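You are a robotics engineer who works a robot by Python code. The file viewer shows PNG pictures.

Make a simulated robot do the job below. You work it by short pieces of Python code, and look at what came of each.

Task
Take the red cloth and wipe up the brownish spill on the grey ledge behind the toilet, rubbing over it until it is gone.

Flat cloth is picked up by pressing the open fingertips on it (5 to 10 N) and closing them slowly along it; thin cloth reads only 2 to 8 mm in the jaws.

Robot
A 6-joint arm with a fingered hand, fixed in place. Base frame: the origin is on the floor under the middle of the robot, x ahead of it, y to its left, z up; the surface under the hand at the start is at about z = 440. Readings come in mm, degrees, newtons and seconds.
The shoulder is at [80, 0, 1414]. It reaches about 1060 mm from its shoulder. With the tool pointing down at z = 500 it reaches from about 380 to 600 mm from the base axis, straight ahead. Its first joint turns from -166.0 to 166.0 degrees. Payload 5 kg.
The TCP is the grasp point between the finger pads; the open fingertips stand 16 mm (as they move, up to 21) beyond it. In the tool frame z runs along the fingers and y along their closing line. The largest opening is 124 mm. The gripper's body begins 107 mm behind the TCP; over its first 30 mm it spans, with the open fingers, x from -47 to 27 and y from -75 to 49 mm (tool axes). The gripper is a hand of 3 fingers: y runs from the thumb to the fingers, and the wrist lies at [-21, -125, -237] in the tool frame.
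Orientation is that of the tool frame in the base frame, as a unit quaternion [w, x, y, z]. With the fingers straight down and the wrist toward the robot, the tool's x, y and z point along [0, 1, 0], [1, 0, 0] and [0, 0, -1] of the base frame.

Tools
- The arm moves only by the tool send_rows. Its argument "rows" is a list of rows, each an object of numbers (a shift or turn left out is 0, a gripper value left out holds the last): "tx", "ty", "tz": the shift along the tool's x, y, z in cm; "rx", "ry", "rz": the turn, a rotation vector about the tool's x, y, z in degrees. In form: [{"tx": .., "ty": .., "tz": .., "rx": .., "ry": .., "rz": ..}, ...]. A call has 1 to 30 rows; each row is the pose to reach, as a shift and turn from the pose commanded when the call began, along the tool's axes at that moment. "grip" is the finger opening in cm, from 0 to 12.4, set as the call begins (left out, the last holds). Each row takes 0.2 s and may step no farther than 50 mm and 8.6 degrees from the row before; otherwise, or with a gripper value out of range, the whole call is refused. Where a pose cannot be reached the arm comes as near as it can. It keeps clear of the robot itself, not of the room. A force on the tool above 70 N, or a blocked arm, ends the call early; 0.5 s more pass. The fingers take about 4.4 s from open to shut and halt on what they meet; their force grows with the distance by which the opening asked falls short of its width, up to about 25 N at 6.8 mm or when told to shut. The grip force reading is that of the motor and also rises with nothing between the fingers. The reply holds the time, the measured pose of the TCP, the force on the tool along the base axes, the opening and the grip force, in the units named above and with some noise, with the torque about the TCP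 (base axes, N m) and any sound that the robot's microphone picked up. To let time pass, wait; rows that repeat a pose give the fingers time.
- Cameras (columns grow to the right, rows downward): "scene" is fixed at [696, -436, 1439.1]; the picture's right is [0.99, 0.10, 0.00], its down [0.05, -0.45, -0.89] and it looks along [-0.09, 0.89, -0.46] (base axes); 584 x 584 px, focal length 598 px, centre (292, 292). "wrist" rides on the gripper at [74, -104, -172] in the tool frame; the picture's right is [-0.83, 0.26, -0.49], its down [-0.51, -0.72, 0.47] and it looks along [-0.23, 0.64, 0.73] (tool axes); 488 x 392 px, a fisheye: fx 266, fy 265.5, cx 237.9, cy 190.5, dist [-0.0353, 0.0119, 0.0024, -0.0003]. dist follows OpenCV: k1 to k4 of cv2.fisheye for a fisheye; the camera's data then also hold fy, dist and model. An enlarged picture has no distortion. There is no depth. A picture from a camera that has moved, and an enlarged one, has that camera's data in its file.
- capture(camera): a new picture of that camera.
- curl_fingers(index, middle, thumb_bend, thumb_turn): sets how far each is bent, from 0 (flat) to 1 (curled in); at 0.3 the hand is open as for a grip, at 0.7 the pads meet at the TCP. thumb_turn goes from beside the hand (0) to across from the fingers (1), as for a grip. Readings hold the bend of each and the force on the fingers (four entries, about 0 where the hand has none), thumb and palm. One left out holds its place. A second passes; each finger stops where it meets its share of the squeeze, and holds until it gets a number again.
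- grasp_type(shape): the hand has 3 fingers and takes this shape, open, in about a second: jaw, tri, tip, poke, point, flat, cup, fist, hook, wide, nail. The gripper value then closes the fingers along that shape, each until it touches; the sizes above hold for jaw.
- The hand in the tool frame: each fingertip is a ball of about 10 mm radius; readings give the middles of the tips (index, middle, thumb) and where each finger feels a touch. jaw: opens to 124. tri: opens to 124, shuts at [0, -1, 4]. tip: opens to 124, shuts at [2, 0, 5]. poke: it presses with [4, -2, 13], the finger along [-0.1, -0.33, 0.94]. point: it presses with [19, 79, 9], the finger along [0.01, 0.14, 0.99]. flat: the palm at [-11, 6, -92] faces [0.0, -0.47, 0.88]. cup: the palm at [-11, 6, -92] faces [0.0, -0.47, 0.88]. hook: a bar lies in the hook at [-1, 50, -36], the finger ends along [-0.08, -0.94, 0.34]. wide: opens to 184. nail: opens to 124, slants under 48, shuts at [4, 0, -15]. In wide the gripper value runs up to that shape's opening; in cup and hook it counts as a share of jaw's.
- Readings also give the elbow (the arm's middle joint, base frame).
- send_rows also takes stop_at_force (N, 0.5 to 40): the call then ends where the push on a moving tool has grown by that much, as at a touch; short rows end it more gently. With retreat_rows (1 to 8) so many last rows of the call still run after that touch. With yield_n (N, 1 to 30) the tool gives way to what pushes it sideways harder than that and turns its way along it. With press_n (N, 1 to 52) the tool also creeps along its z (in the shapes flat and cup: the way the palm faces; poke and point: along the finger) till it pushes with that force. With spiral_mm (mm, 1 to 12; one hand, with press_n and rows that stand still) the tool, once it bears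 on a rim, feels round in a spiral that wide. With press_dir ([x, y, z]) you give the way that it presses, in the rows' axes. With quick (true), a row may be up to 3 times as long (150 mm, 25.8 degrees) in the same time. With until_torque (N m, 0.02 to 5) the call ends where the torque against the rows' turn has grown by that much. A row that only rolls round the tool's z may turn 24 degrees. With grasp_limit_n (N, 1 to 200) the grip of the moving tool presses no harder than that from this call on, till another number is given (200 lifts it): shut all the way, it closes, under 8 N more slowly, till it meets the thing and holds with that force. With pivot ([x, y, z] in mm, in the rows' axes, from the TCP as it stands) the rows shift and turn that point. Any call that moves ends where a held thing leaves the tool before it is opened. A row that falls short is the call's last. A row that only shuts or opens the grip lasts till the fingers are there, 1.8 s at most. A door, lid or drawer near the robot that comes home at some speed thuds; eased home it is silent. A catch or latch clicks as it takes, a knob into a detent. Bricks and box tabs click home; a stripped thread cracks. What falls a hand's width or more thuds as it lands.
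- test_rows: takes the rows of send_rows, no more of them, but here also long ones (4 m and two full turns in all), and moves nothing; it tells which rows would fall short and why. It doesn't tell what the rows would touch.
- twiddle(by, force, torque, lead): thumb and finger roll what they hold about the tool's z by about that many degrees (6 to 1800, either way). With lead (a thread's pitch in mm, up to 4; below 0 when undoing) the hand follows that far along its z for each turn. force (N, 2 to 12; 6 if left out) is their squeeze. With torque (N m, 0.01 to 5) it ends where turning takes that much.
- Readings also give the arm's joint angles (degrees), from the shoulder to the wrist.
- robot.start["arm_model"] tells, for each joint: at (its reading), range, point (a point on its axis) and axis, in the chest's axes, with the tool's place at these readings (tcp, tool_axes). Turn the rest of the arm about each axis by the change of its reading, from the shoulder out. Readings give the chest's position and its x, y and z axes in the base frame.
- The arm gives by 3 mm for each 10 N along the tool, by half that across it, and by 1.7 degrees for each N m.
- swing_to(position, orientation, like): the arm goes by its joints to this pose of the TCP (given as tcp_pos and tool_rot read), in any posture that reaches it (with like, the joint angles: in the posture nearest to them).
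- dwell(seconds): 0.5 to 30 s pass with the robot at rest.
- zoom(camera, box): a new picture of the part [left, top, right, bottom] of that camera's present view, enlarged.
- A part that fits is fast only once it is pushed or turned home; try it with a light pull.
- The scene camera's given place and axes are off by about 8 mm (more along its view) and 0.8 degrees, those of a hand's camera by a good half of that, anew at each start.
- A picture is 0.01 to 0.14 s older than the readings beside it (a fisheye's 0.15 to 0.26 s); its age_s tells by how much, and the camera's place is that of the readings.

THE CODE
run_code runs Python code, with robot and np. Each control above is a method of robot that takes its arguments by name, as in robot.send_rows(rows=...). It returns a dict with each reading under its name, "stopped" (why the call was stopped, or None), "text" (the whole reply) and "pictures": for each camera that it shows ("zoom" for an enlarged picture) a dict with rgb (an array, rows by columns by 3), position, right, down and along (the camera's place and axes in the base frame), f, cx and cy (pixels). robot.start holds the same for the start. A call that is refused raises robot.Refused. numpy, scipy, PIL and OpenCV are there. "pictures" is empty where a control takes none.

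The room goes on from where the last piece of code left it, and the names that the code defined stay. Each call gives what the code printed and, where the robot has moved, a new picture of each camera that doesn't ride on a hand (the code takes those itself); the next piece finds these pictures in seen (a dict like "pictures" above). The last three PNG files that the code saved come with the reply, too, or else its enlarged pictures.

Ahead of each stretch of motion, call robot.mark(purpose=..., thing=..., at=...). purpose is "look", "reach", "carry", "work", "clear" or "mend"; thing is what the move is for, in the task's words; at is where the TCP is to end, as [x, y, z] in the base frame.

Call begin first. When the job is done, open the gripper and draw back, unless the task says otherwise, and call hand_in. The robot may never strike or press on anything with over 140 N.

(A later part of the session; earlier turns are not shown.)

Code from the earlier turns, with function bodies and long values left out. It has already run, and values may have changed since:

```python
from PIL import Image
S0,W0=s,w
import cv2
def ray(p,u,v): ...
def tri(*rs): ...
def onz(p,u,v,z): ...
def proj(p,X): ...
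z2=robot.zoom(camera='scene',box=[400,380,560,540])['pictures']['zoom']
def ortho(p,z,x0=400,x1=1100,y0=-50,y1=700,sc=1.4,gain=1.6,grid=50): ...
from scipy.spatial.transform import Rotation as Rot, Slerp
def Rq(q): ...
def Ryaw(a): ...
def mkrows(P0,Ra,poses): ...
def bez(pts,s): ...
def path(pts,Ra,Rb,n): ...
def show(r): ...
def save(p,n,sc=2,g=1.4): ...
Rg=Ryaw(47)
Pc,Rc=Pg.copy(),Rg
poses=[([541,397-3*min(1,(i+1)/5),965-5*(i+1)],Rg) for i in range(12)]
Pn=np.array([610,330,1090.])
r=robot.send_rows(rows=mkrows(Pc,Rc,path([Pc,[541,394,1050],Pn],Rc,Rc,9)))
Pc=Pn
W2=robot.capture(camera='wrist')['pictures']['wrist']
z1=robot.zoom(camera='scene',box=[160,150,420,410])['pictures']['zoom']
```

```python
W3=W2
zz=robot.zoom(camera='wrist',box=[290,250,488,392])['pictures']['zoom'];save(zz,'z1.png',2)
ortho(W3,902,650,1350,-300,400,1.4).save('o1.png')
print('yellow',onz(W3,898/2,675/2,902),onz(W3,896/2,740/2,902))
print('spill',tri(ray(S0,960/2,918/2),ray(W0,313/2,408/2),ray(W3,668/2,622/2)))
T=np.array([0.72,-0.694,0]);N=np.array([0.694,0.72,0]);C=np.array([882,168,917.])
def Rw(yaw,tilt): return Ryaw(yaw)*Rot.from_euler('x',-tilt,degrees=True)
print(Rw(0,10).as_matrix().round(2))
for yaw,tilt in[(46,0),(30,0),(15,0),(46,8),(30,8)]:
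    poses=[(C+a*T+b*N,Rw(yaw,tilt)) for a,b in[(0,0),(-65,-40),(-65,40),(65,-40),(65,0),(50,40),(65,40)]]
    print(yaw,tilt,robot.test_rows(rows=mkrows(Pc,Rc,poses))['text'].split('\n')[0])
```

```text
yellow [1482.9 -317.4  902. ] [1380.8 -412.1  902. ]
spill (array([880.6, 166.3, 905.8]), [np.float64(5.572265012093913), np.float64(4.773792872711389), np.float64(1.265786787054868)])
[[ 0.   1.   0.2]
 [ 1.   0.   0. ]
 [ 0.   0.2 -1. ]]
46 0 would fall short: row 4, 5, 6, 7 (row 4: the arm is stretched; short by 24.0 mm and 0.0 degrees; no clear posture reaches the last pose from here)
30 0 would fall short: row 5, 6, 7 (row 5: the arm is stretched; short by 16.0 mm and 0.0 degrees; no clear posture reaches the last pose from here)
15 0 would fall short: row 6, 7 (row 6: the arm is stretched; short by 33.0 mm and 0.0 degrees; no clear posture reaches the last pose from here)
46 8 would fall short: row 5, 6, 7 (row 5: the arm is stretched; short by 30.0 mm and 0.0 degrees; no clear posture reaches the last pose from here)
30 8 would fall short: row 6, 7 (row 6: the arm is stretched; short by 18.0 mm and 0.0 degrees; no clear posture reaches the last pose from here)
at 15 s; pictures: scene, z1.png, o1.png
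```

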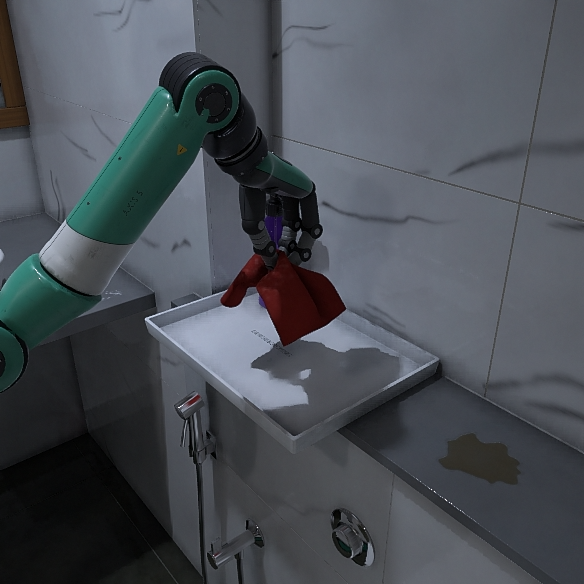

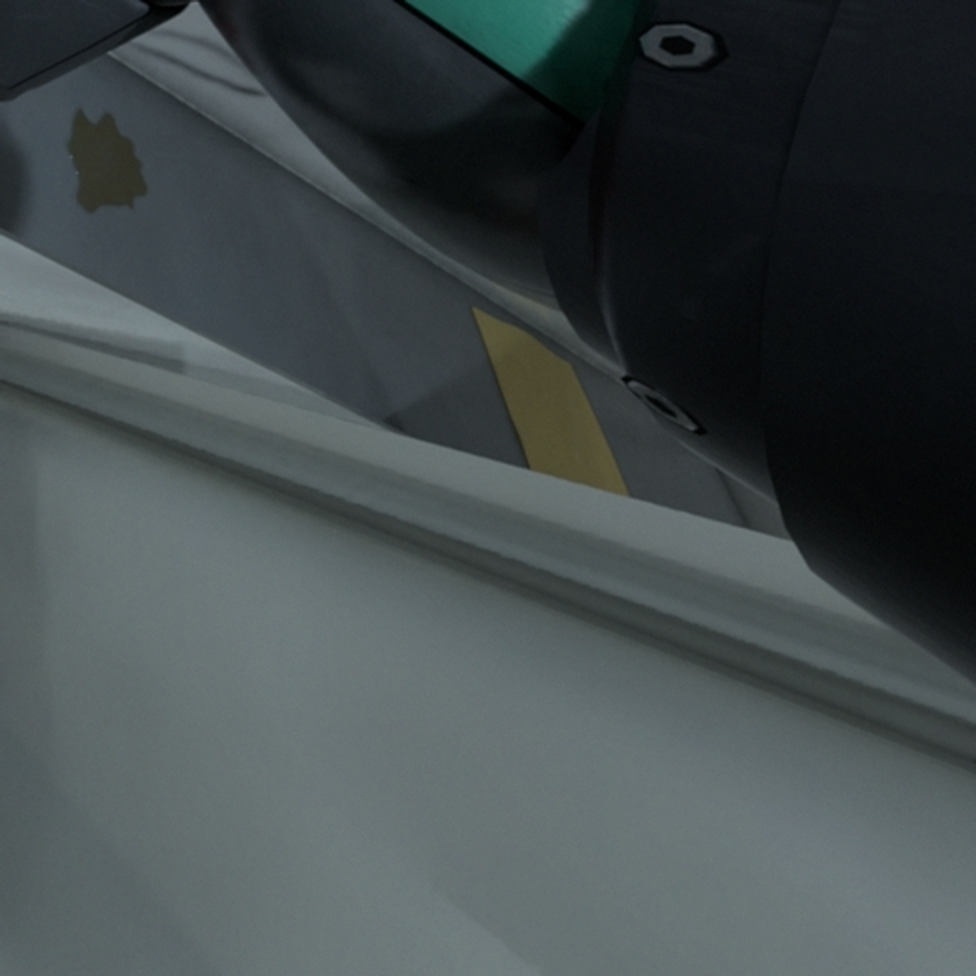

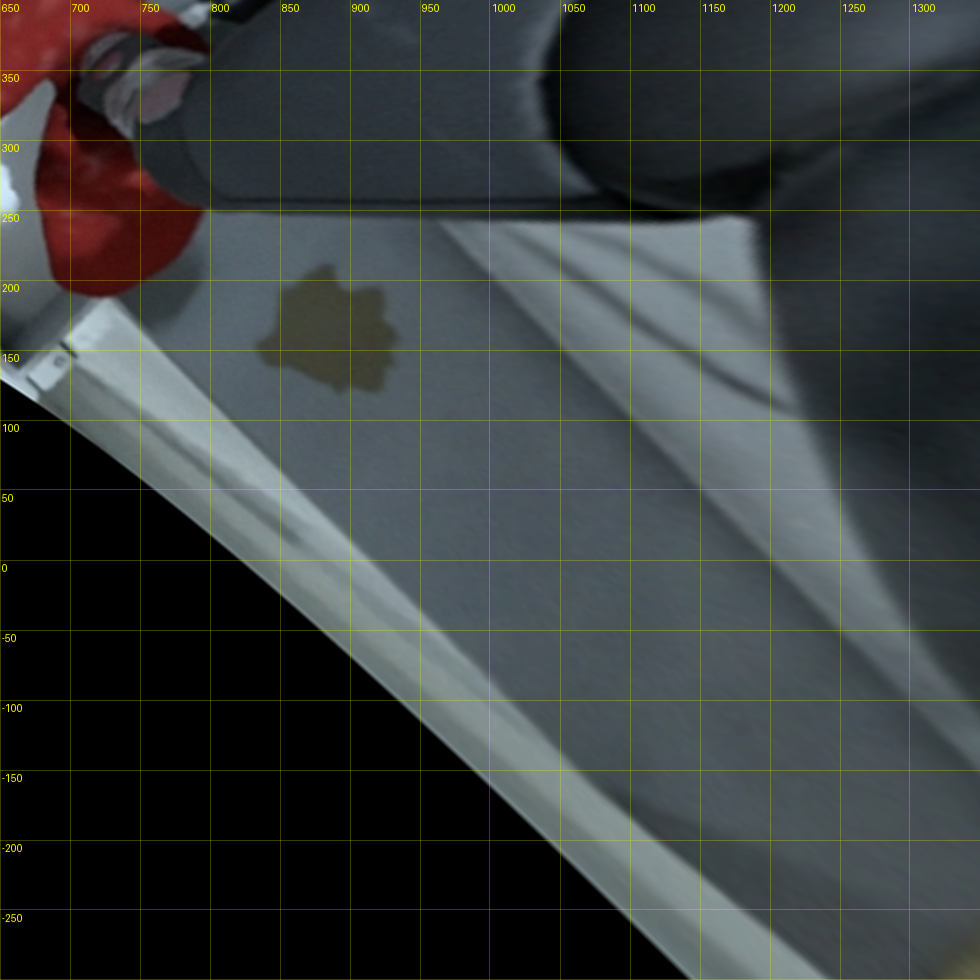

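```python
C=np.array([880,166,918.])
for yaw,tilt in[(35,15),(30,12),(30,15),(25,12),(25,15),(20,12)]:
    poses=[(C+a*T+b*N,Rw(yaw,tilt)) for a,b in[(0,0),(-65,-40),(-65,40),(65,-40),(65,0),(50,40),(65,40),(75,50),(85,60)]]
    print(yaw,tilt,robot.test_rows(rows=mkrows(Pc,Rc,poses))['text'].split('\n')[0])
# spill outline in ledge axes
def outline(p,z=904):
    ts=np.arange(-90,91);ns=np.arange(-70,91);A,B=np.meshgrid(ts,ns)
    X=C+A.reshape(-1,1)*T+B.reshape(-1,1)*N;X[:,2]=z
    uv=proj(p,X).astype('float32')
    im=cv2.remap(p['rgb'],uv[:,0].reshape(A.shape),uv[:,1].reshape(A.shape),cv2.INTER_LINEAR).astype(int)
    m=(im[...,0]-im[...,2])>2
    return A[m].min(),A[m].max(),B[m].min(),B[m].max()
for p in(S0,z2,W0,W3): print(outline(p))
for nm,p,uv in[('wall',S0,(1050/2,842/2)),('wall',W0,(300/2,310/2)),('front',S0,(880/2,993/2)),('front',W0,(300/2,511/2)),('tray',W0,(165/2,430/2))]:
    X=onz(p,*uv,904)-C;print(nm,X@T,X@N)
```

```text
35 15 would fall short: row 7, 8, 9 (row 7: the arm is stretched; short by 14.0 mm and 0.0 degrees; no clear posture reaches the last pose from here)
30 12 would fall short: row 7, 8, 9 (row 7: the arm is stretched; short by 9.0 mm and 0.0 degrees; no clear posture reaches the last pose from here)
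30 15 would fall short: row 8, 9 (row 8: the arm is stretched; short by 14.0 mm and 0.0 degrees; no clear posture reaches the last pose from here)
25 12 would fall short: row 8, 9 (row 8: the arm is stretched; short by 13.0 mm and 0.0 degrees; no clear posture reaches the last pose from here)
25 15 would fall short: row 8, 9 (row 8: the arm is stretched; short by 7.0 mm and 0.0 degrees; no clear posture reaches the last pose from here)
20 12 would fall short: row 8, 9 (row 8: the arm is stretched; short by 6.0 mm and 0.0 degrees; no clear posture reaches the last pose from here)
(np.int64(-46), np.int64(49), np.int64(-49), np.int64(41))
(np.int64(-46), np.int64(51), np.int64(-50), np.int64(42))
(np.int64(-38), np.int64(53), np.int64(-37), np.int64(52))
(np.int64(-35), np.int64(54), np.int64(-43), np.int64(42))
wall -4.306067650056498 106.44433270823126
wall 24.704228524884844 116.80461015687558
front 4.631613023889471 -94.46938802120307
front -43.51023656865815 -84.52299444762659
tray -140.0723722258667 14.670118957297685
at 15 s; pictures: scene
```

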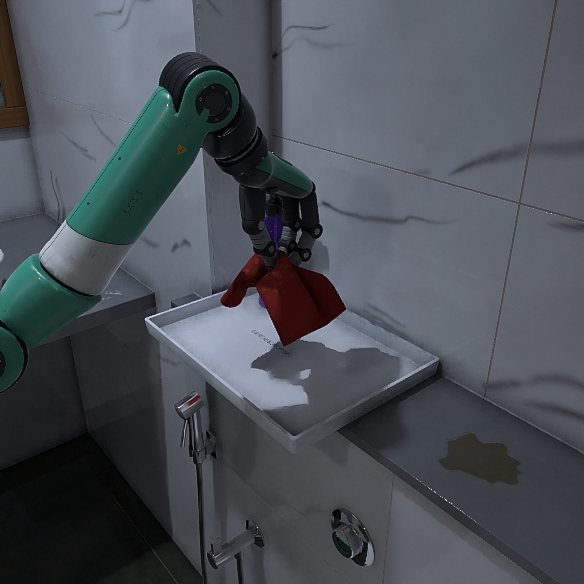

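```python
Rwp=Rw(25,14)
def L(a,b,z): 
    X=C+a*T+b*N;X[2]=z;return X
Pn=L(5,0,945)
robot.mark(purpose='carry',thing='red cloth',at=[float(v) for v in L(5,0,921)])
r=robot.send_rows(rows=mkrows(Pc,Rc,path([Pc,L(-20,0,1100),Pn],Rc,Rwp,16)));show(r)
Pc,Rc=Pn,Rwp
def look():
    global Wl,Zl
    Wl=robot.capture(camera='wrist')['pictures']['wrist'];save(Wl,'w1.png')
    Zl=robot.zoom(camera='scene',box=[344,310,584,550])['pictures']['zoom'];save(Zl,'z1.png',1.5,1.6)
look()
```

```text
stopped None
time 18.3
tcp_pos [884.9, 161.6, 944.6]
tool_rot [0.068, 0.533, 0.837, 0.103]
force [0.0, 0.1, 0.5]
torque [-0.02, 0.03, 0.01]
gripper_width 7.8
grasp_force 24.9
finger forces [0.1, 0.0, 0.0, 0.0, 0.0, 0.1]
fingertips [[8.0, 15.5, 5.1], [-16.2, 11.8, 5.2], [1.4, -6.8, 1.1]]
joint angles [-5.9, 37.8, 0.0, 63.5, 18.5, -53.3, -23.8]
elbow [365.1, 26.4, 1109.2]
at 18 s; pictures: scene, w1.png, z1.png
```

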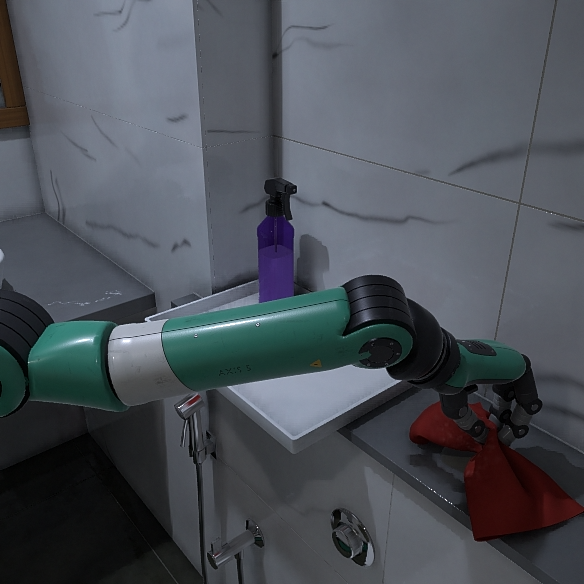

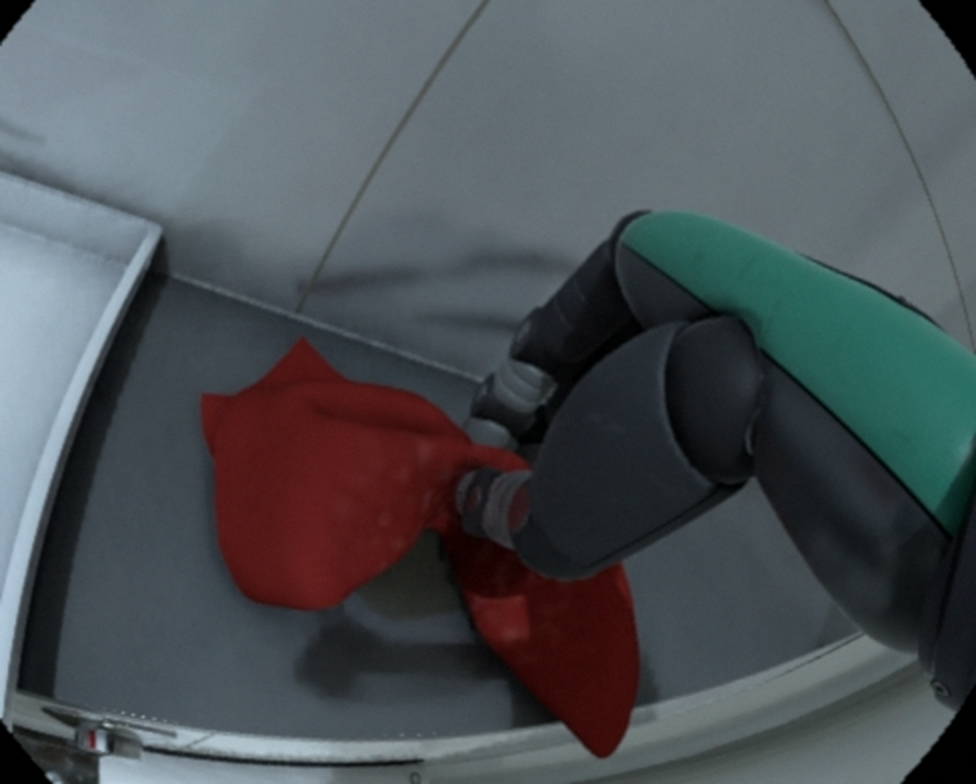

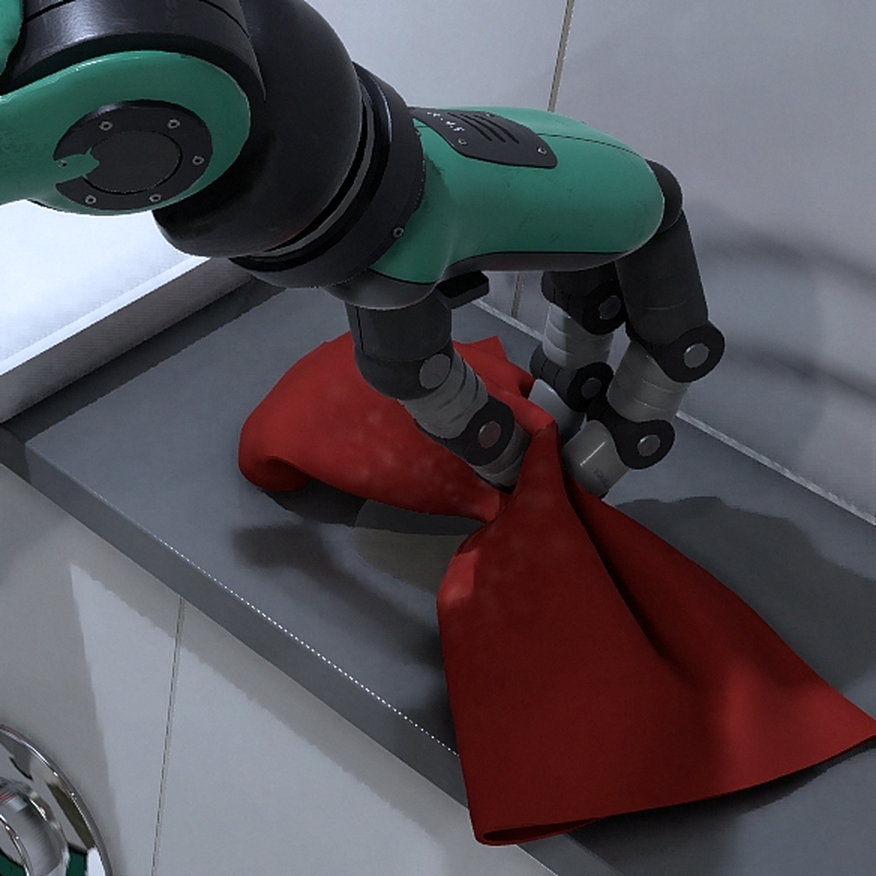

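```python
robot.mark(purpose='work',thing='brownish spill on the grey ledge',at=[float(v) for v in L(5,0,920)])
poses=[(L(5,0,945-4*(i+1)),Rwp) for i in range(10)]
r=robot.send_rows(rows=mkrows(Pc,Rc,poses),stop_at_force=4);show(r)
look()
```

```text
stopped stopped in row 8: the force on the tool changed by as much as was asked; the commanded pose now lies on the row's line, as far along as the tool got
time 20.5
tcp_pos [883.2, 161.4, 920.8]
tool_rot [0.069, 0.533, 0.837, 0.103]
force [0.2, 0.4, 1.7]
torque [0.0, 0.05, 0.04]
gripper_width 7.8
grasp_force 26.0
finger forces [0.1, 0.1, 0.1, 0.1, 0.0, 0.0]
fingertips [[8.0, 15.5, 5.1], [-16.2, 11.8, 5.2], [1.4, -6.8, 1.1]]
joint angles [-5.9, 37.4, 0.0, 60.6, 19.3, -50.1, -25.1]
elbow [361.4, 30.2, 1108.4]
at 21 s; pictures: scene, w1.png, z1.png
```

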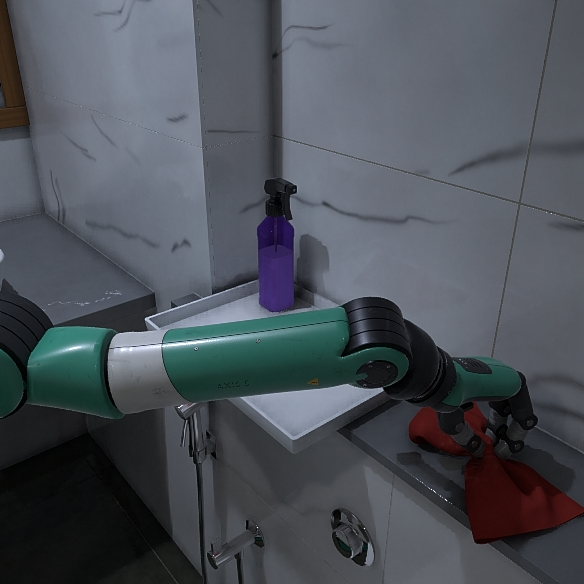

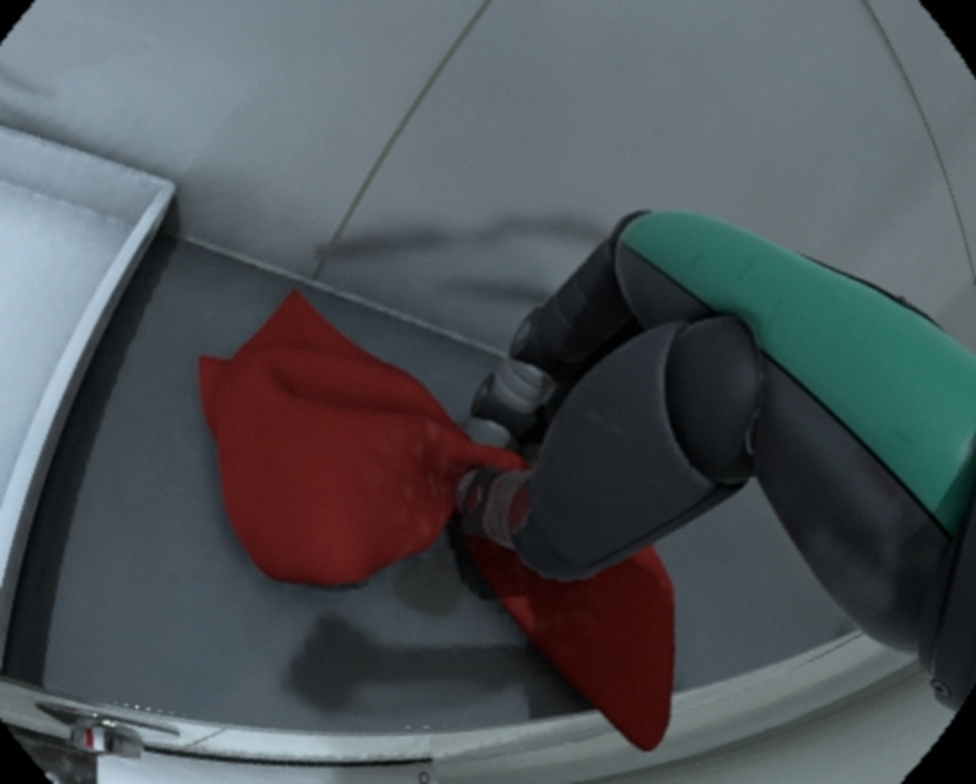

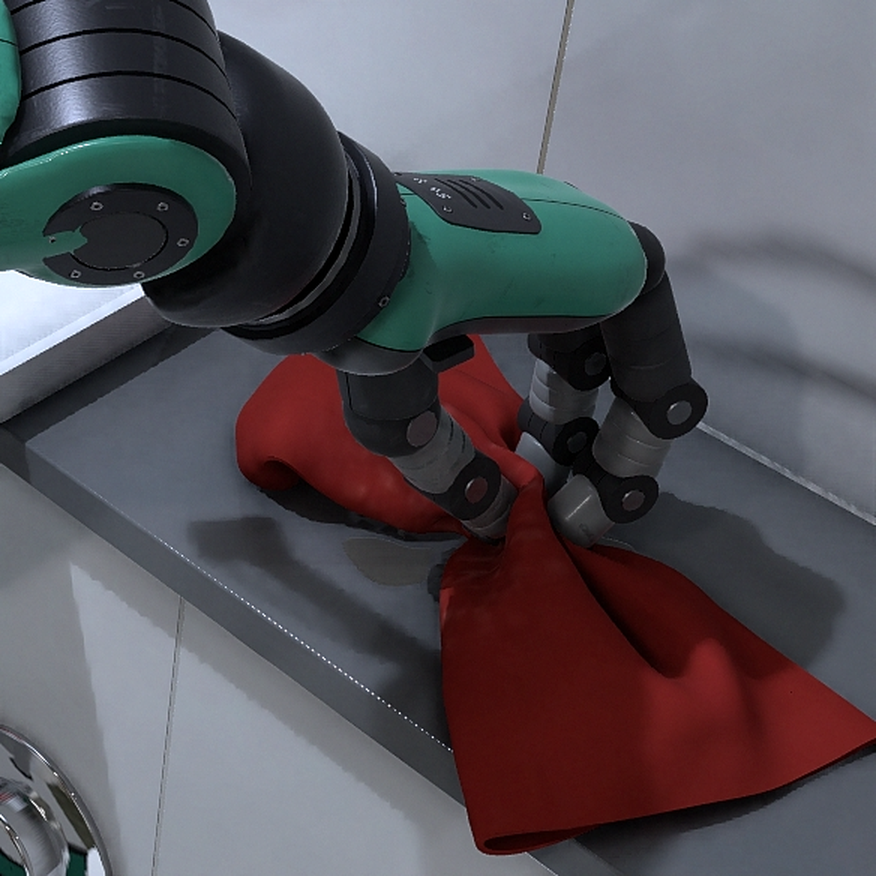

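```python
down=[float(v) for v in Rwp.inv().apply([0,0,-1])]
def rub(cur,pts,f=7):
    rows=mkrows(L(*cur,920),Rwp,[(L(a,b,920),Rwp) for a,b in pts])
    return robot.send_rows(rows=rows,press_n=f,press_dir=down)
i=np.arange(1,61)
tt=5-54*np.sin(2*np.pi*i/12)
nn=np.interp(i,[0,3,9,15,54,60],[0,12,36,36,-42,-42])
pts=list(zip(tt,nn))
robot.mark(purpose='work',thing='brownish spill on the grey ledge',at=[float(v) for v in L(*pts[29],919)])
r=rub((5,0),pts[:30]);print(r['text']);cur=pts[29]
X=np.array(r['tcp_pos'])-C;print(cur,X@T,X@N)
look()
```

```text
time: 27.4
tcp_pos: [886.5, 167.7, 918.3]
tool_rot: [0.066, 0.532, 0.838, 0.103]
force: [-0.7, 1.1, 6.5]
torque: [0.02, 0.06, -0.01]
gripper_width: 7.9
grasp_force: 24.7
shape: jaw
bend: [0.65, 0.68, 0.68, 1.0]
finger forces: [0.0, 0.1, 0.0, 0.0, 0.0, 0.1]
fingertips: [[7.6, 17.9, 4.5], [-16.2, 11.8, 5.2], [1.4, -6.8, 1.1]]
joint angles: [-6.3, 38.3, 0.0, 58.8, 19.5, -49.2, -25.1]
elbow: [369.8, 30.5, 1113.3]
joints allow a turn about the tool's z of: [90.0, -40.0]
chest position: [-1.0, 0.8, 1413.4]
chest axes: [[1.0, 0.0, 0.0004], [0.0, 1.0, -0.0001], [-0.0004, 0.0001, 1.0]]
(np.float64(4.999999999999871), np.float64(6.0)) 3.5002000000000075 5.734999999999991
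at 27 s; pictures: scene, w1.png, z1.png
```

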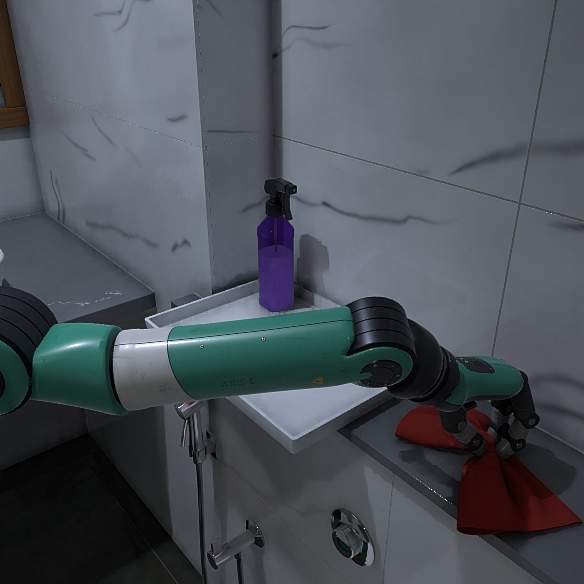

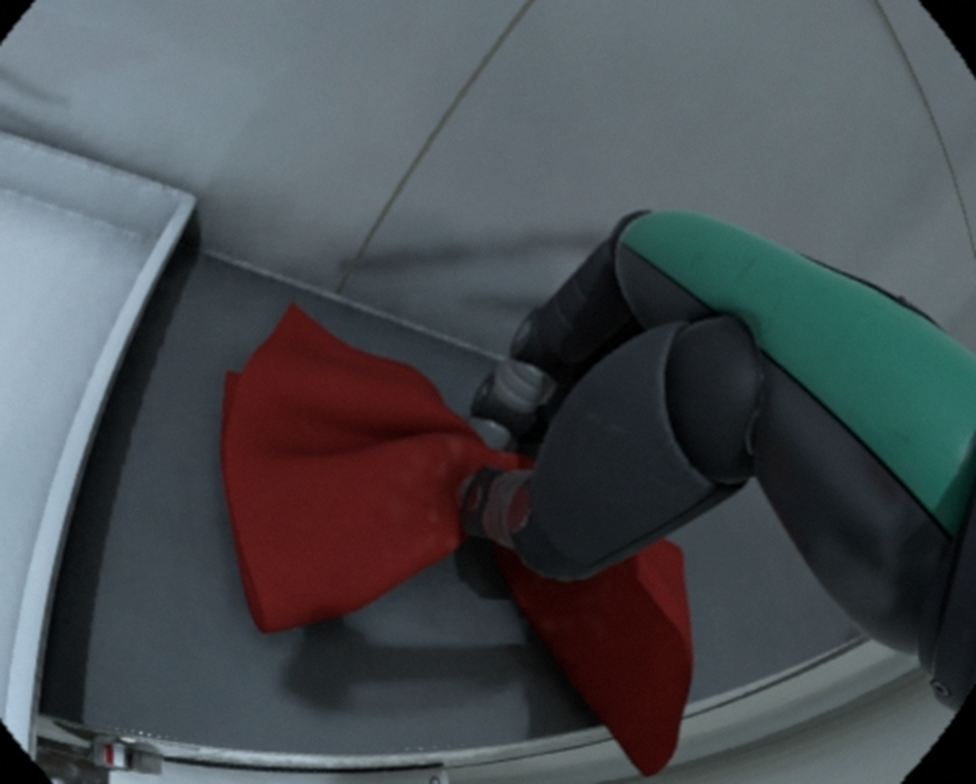

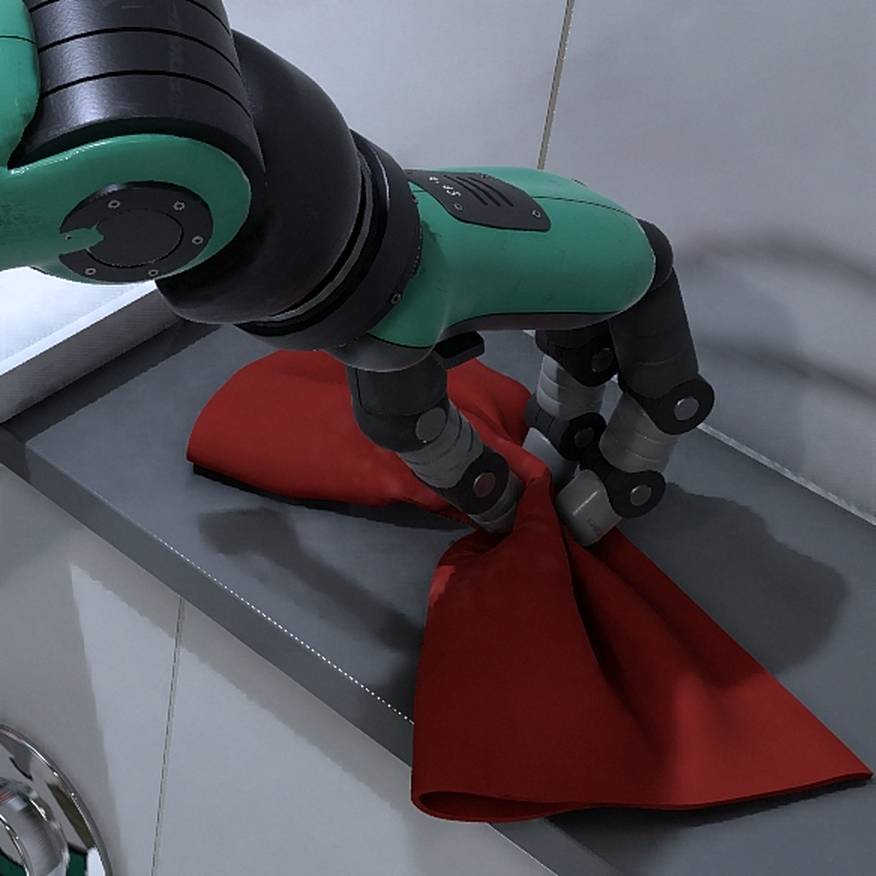

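```python
i=np.arange(31,58)
tt=5-54*np.sin(2*np.pi*i/12)
nn=np.interp(i,[30,45,51,57],[6,-35,-35,-5])
p2=list(zip(tt,nn))
robot.mark(purpose='work',thing='brownish spill on the grey ledge',at=[float(v) for v in L(*p2[-1],918)])
r=rub(cur,p2);print(r['text']);cur=p2[-1]
X=np.array(r['tcp_pos'])-C;print(cur,X@T,X@N)
look()
```

```text
time: 33.4
tcp_pos: [917.4, 121.7, 920.1]
tool_rot: [0.067, 0.533, 0.837, 0.103]
force: [-2.8, 1.0, 7.8]
torque: [0.0, 0.09, -0.04]
gripper_width: 7.8
grasp_force: 24.9
shape: jaw
bend: [0.65, 0.68, 0.68, 1.0]
finger forces: [0.1, 0.0, 0.1, 0.0, 0.1, 0.0]
fingertips: [[7.7, 16.1, 5.3], [-16.2, 11.8, 5.2], [1.4, -6.8, 1.1]]
joint angles: [-2.2, 44.0, 0.0, 48.4, 24.7, -46.4, -32.5]
elbow: [391.7, 10.2, 1139.7]
joints allow a turn about the tool's z of: [80.0, -20.0]
chest position: [-1.0, 0.7, 1413.4]
chest axes: [[1.0, 0.0, 0.0004], [0.0, 1.0, 0.0], [-0.0004, 0.0, 1.0]]
(np.float64(59.0), np.float64(-5.0)) 57.67219999999998 -5.940400000000014
at 34 s; pictures: scene, w1.png, z1.png
```

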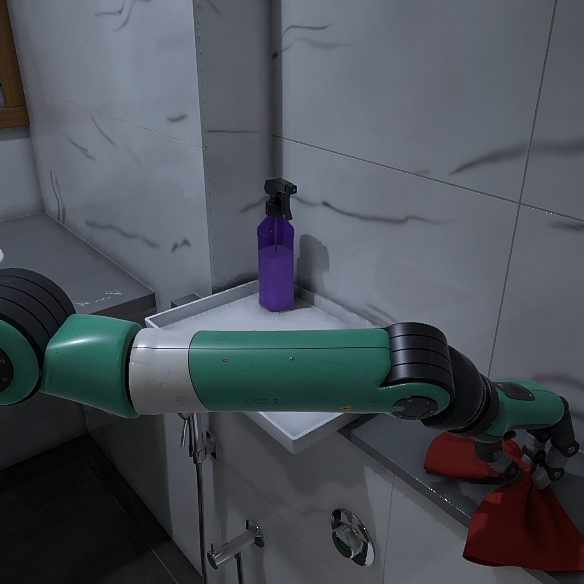

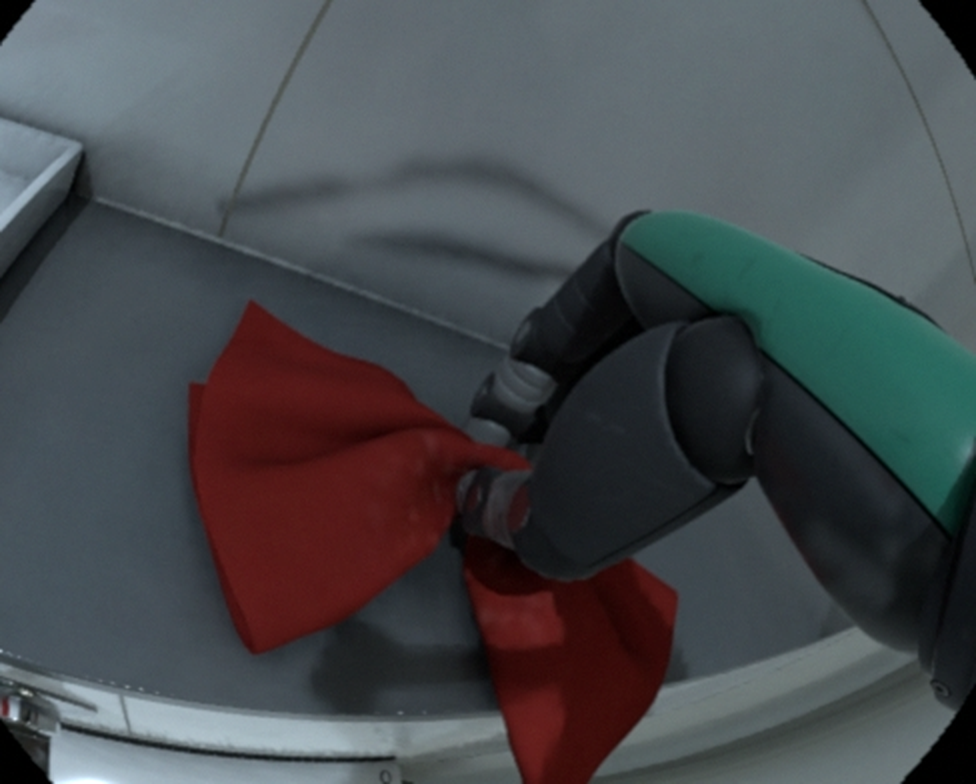

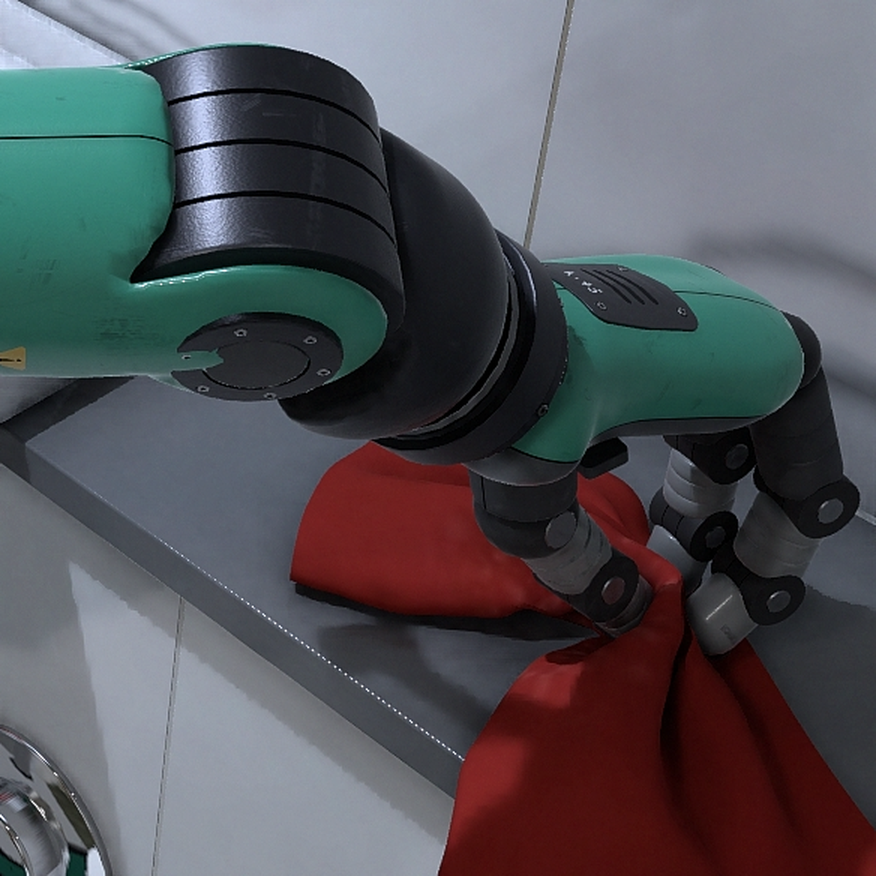

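```python
Pc=L(*cur,918);Pn=np.array([700,285,1085.]);Rn=Rw(40,5)
robot.mark(purpose='carry',thing='red cloth',at=[545,395,925])
r=robot.send_rows(rows=mkrows(Pc,Rwp,path([Pc,L(45,-15,1085),Pn],Rwp,Rn,13)));show(r)
Pc,Rc=Pn,Rn
Wl=robot.capture(camera='wrist')['pictures']['wrist'];save(Wl,'w1.png')
za=robot.zoom(camera='scene',box=[400,380,560,540])['pictures']['zoom']
Image.fromarray(np.clip(np.hstack([z2['rgb'],za['rgb']])*2.0,0,255).astype('uint8')).save('z2.png')
Zl=robot.zoom(camera='scene',box=[334,334,584,584])['pictures']['zoom'];save(Zl,'z1.png',1.5,2)
```

```text
stopped None
time 37.1
tcp_pos [696.6, 285.1, 1082.9]
tool_rot [0.019, 0.424, 0.904, 0.042]
force [1.1, -0.1, 1.3]
torque [0.01, -0.02, 0.01]
gripper_width 7.4
grasp_force 25.4
finger forces [0.1, 0.0, 0.0, 0.0, 0.0, 0.0]
fingertips [[7.7, 16.1, 5.3], [-16.4, 10.2, 4.7], [3.0, -8.2, 0.6]]
joint angles [-18.7, 32.0, 0.0, 101.5, 14.0, -93.1, -15.1]
elbow [319.9, 80.4, 1083.7]
at 38 s; pictures: scene, w1.png, z2.png, z1.png
```

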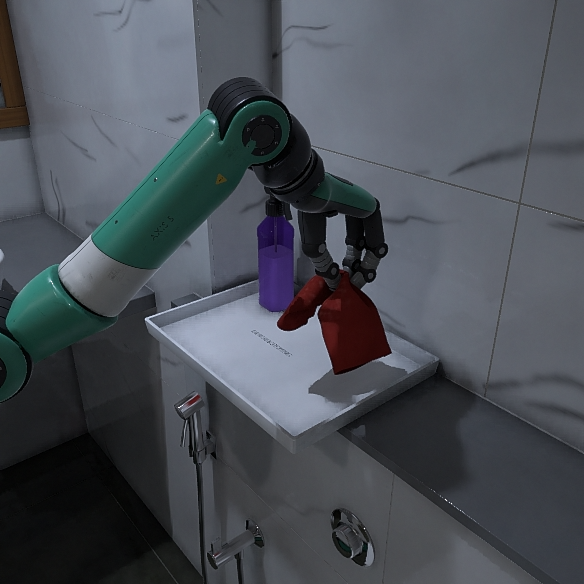

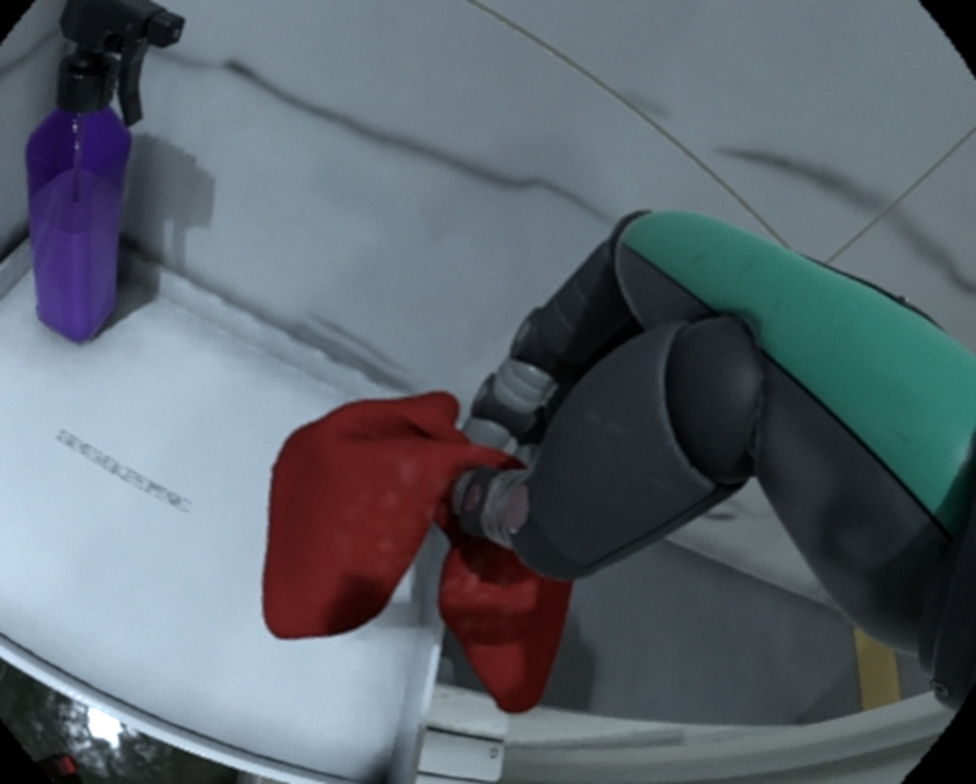

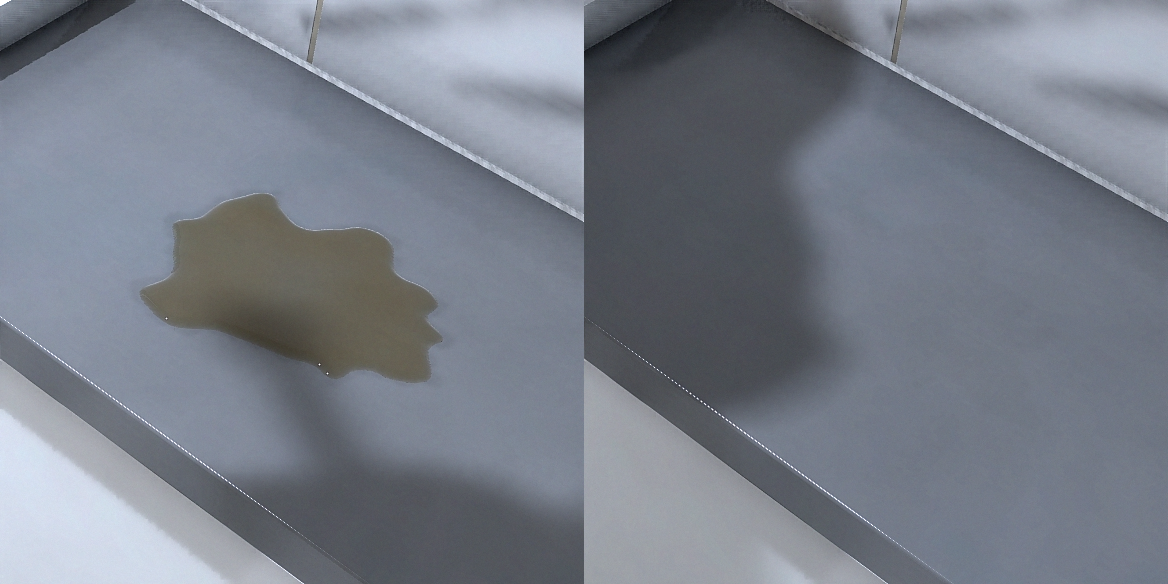

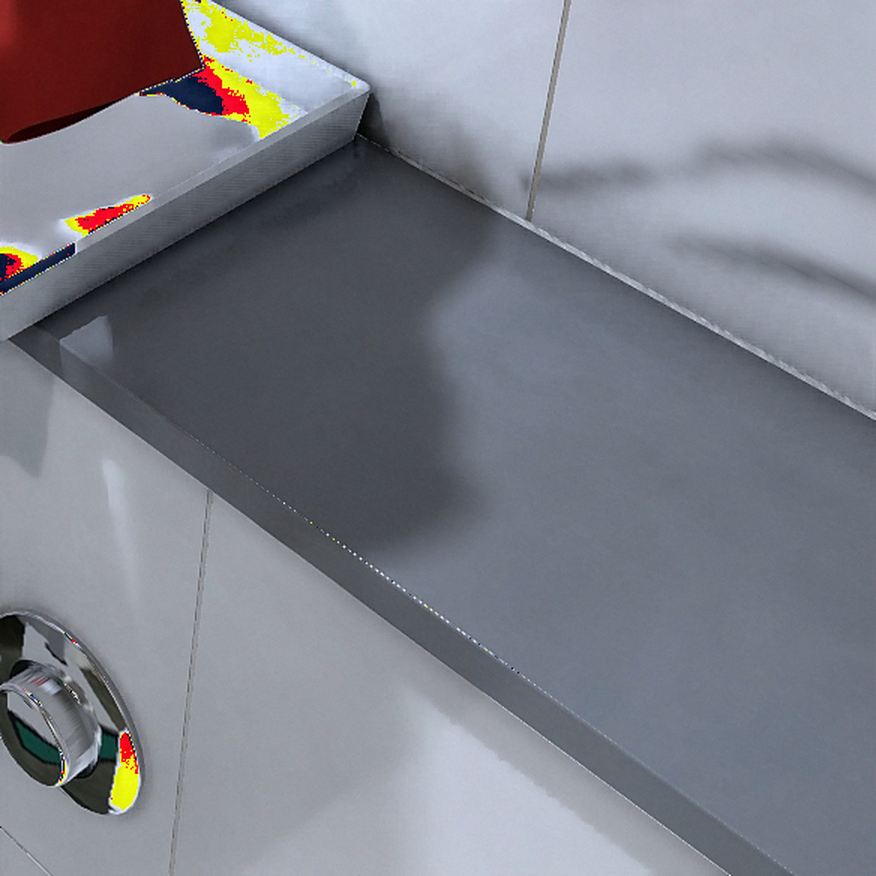

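```python
Pn=np.array([546,394,927.])
robot.mark(purpose='carry',thing='red cloth',at=[546,394,927])
r=robot.send_rows(rows=mkrows(Pc,Rc,path([Pc,[546,394,1085],[546,394,1040],Pn],Rc,Rg,13)));show(r)
Pc,Rc=Pn,Rg
Wl=robot.capture(camera='wrist')['pictures']['wrist'];save(Wl,'w1.png')
za=robot.zoom(camera='scene',box=[400,380,560,540])['pictures']['zoom']
Image.fromarray(np.clip(np.hstack([z2['rgb'],za['rgb']])*2.0,0,255).astype('uint8')).save('z2.png')
def chroma(p):
    a=cv2.GaussianBlur(p['rgb'].astype('float32'),(0,0),2);return np.clip(((a[...,0]/a[...,2])-0.75)*800,0,255).astype('uint8')
Image.fromarray(np.hstack([chroma(z2),chroma(za)])).save('z3.png')
```

```text
stopped None
time 41.2
tcp_pos [545.3, 394.8, 924.1]
tool_rot [0.001, 0.367, 0.93, 0.002]
force [-1.1, 0.8, 1.8]
torque [-0.01, 0.03, -0.04]
gripper_width 5.6
grasp_force 25.3
finger forces [0.0, 0.0, 0.0, 0.0, 0.0, 0.1]
fingertips [[7.7, 16.2, 6.0], [-16.4, 10.2, 4.7], [1.9, -8.4, 2.2]]
joint angles [-36.1, 15.1, 0.0, 103.1, 6.8, -81.5, -9.7]
elbow [197.1, 84.8, 1024.3]
at 41 s; pictures: scene, w1.png, z2.png, z3.png
```

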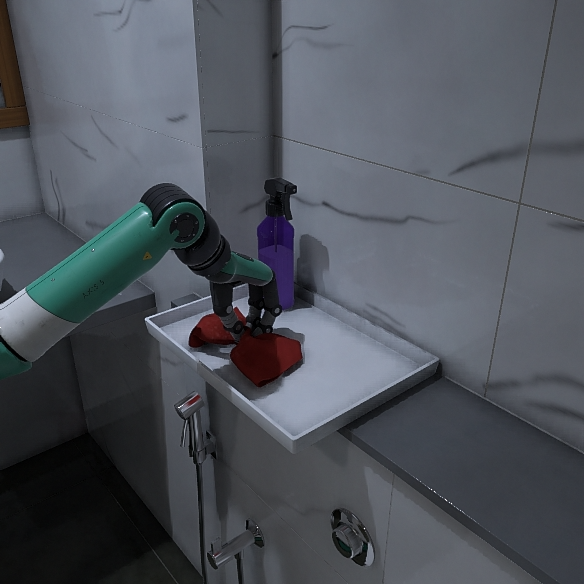

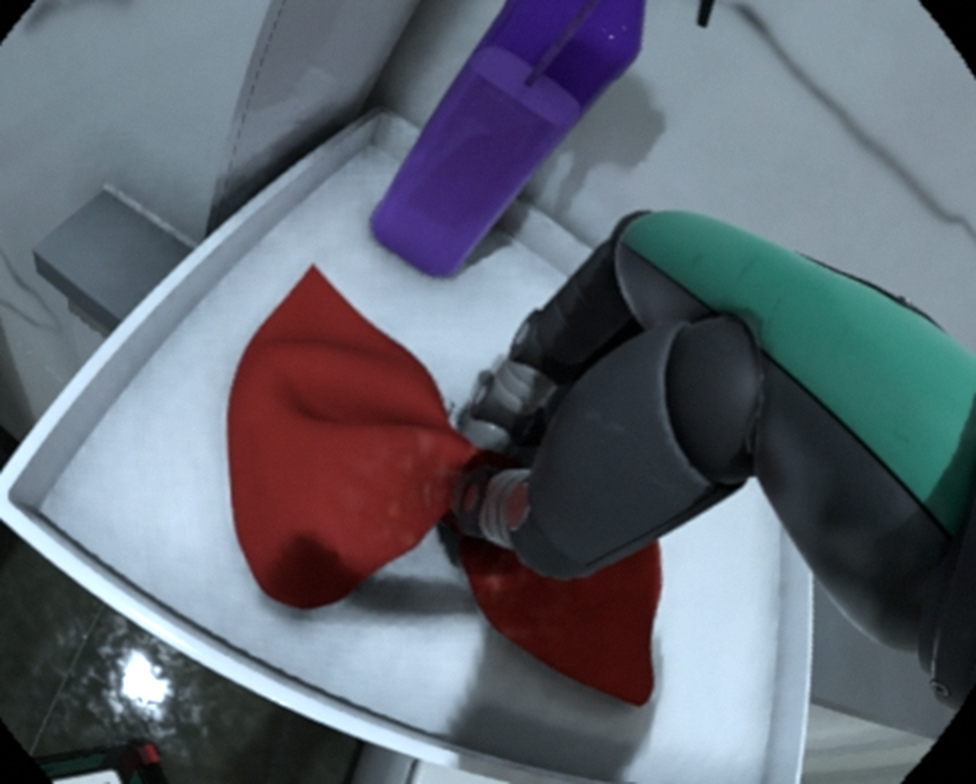

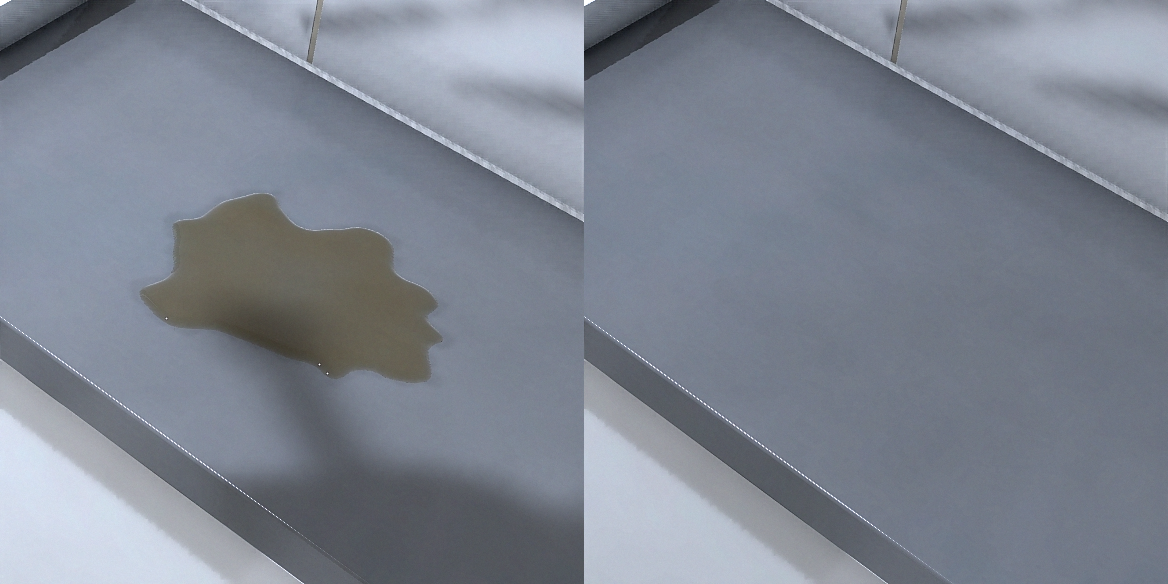

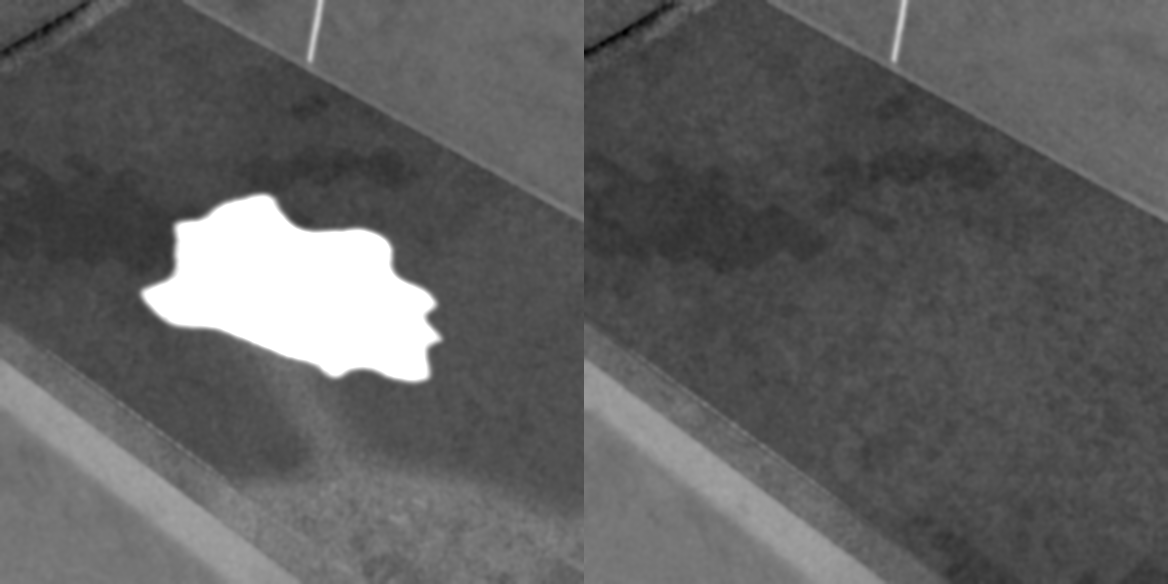

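```python
Pn=np.array([570,315,1090.])
robot.mark(purpose='clear',thing='red cloth',at=[570,315,1090])
poses=[(Pc,Rc)]*7+path([Pc,[546,394,1050],Pn],Rc,Rc,13)
r=robot.send_rows(rows=mkrows(Pc,Rc,poses),grip=12.4);show(r)
Pc=Pn
Wl=robot.capture(camera='wrist')['pictures']['wrist'];save(Wl,'w1.png')
s=robot.capture(camera='scene')['pictures']['scene']
Image.fromarray(np.clip(np.hstack([S0['rgb'],s['rgb']])*1.4,0,255).astype('uint8')).save('z2.png')
```

```text
stopped None
time 46.4
tcp_pos [570.0, 313.1, 1088.0]
tool_rot [0.0, 0.366, 0.931, 0.002]
force [-0.7, -0.5, 0.2]
torque [0.03, -0.01, 0.03]
gripper_width 117.6
grasp_force 0.0
finger forces [0.1, 0.0, 0.0, 0.2, 0.0, 0.0]
fingertips [[8.0, 70.0, 4.2], [-15.0, 71.5, 5.4], [-0.5, -73.3, 2.2]]
joint angles [-26.2, 25.4, 0.0, 117.5, 13.1, -107.0, -12.9]
elbow [271.9, 95.3, 1056.2]
at 47 s; pictures: scene, w1.png, z2.png
```

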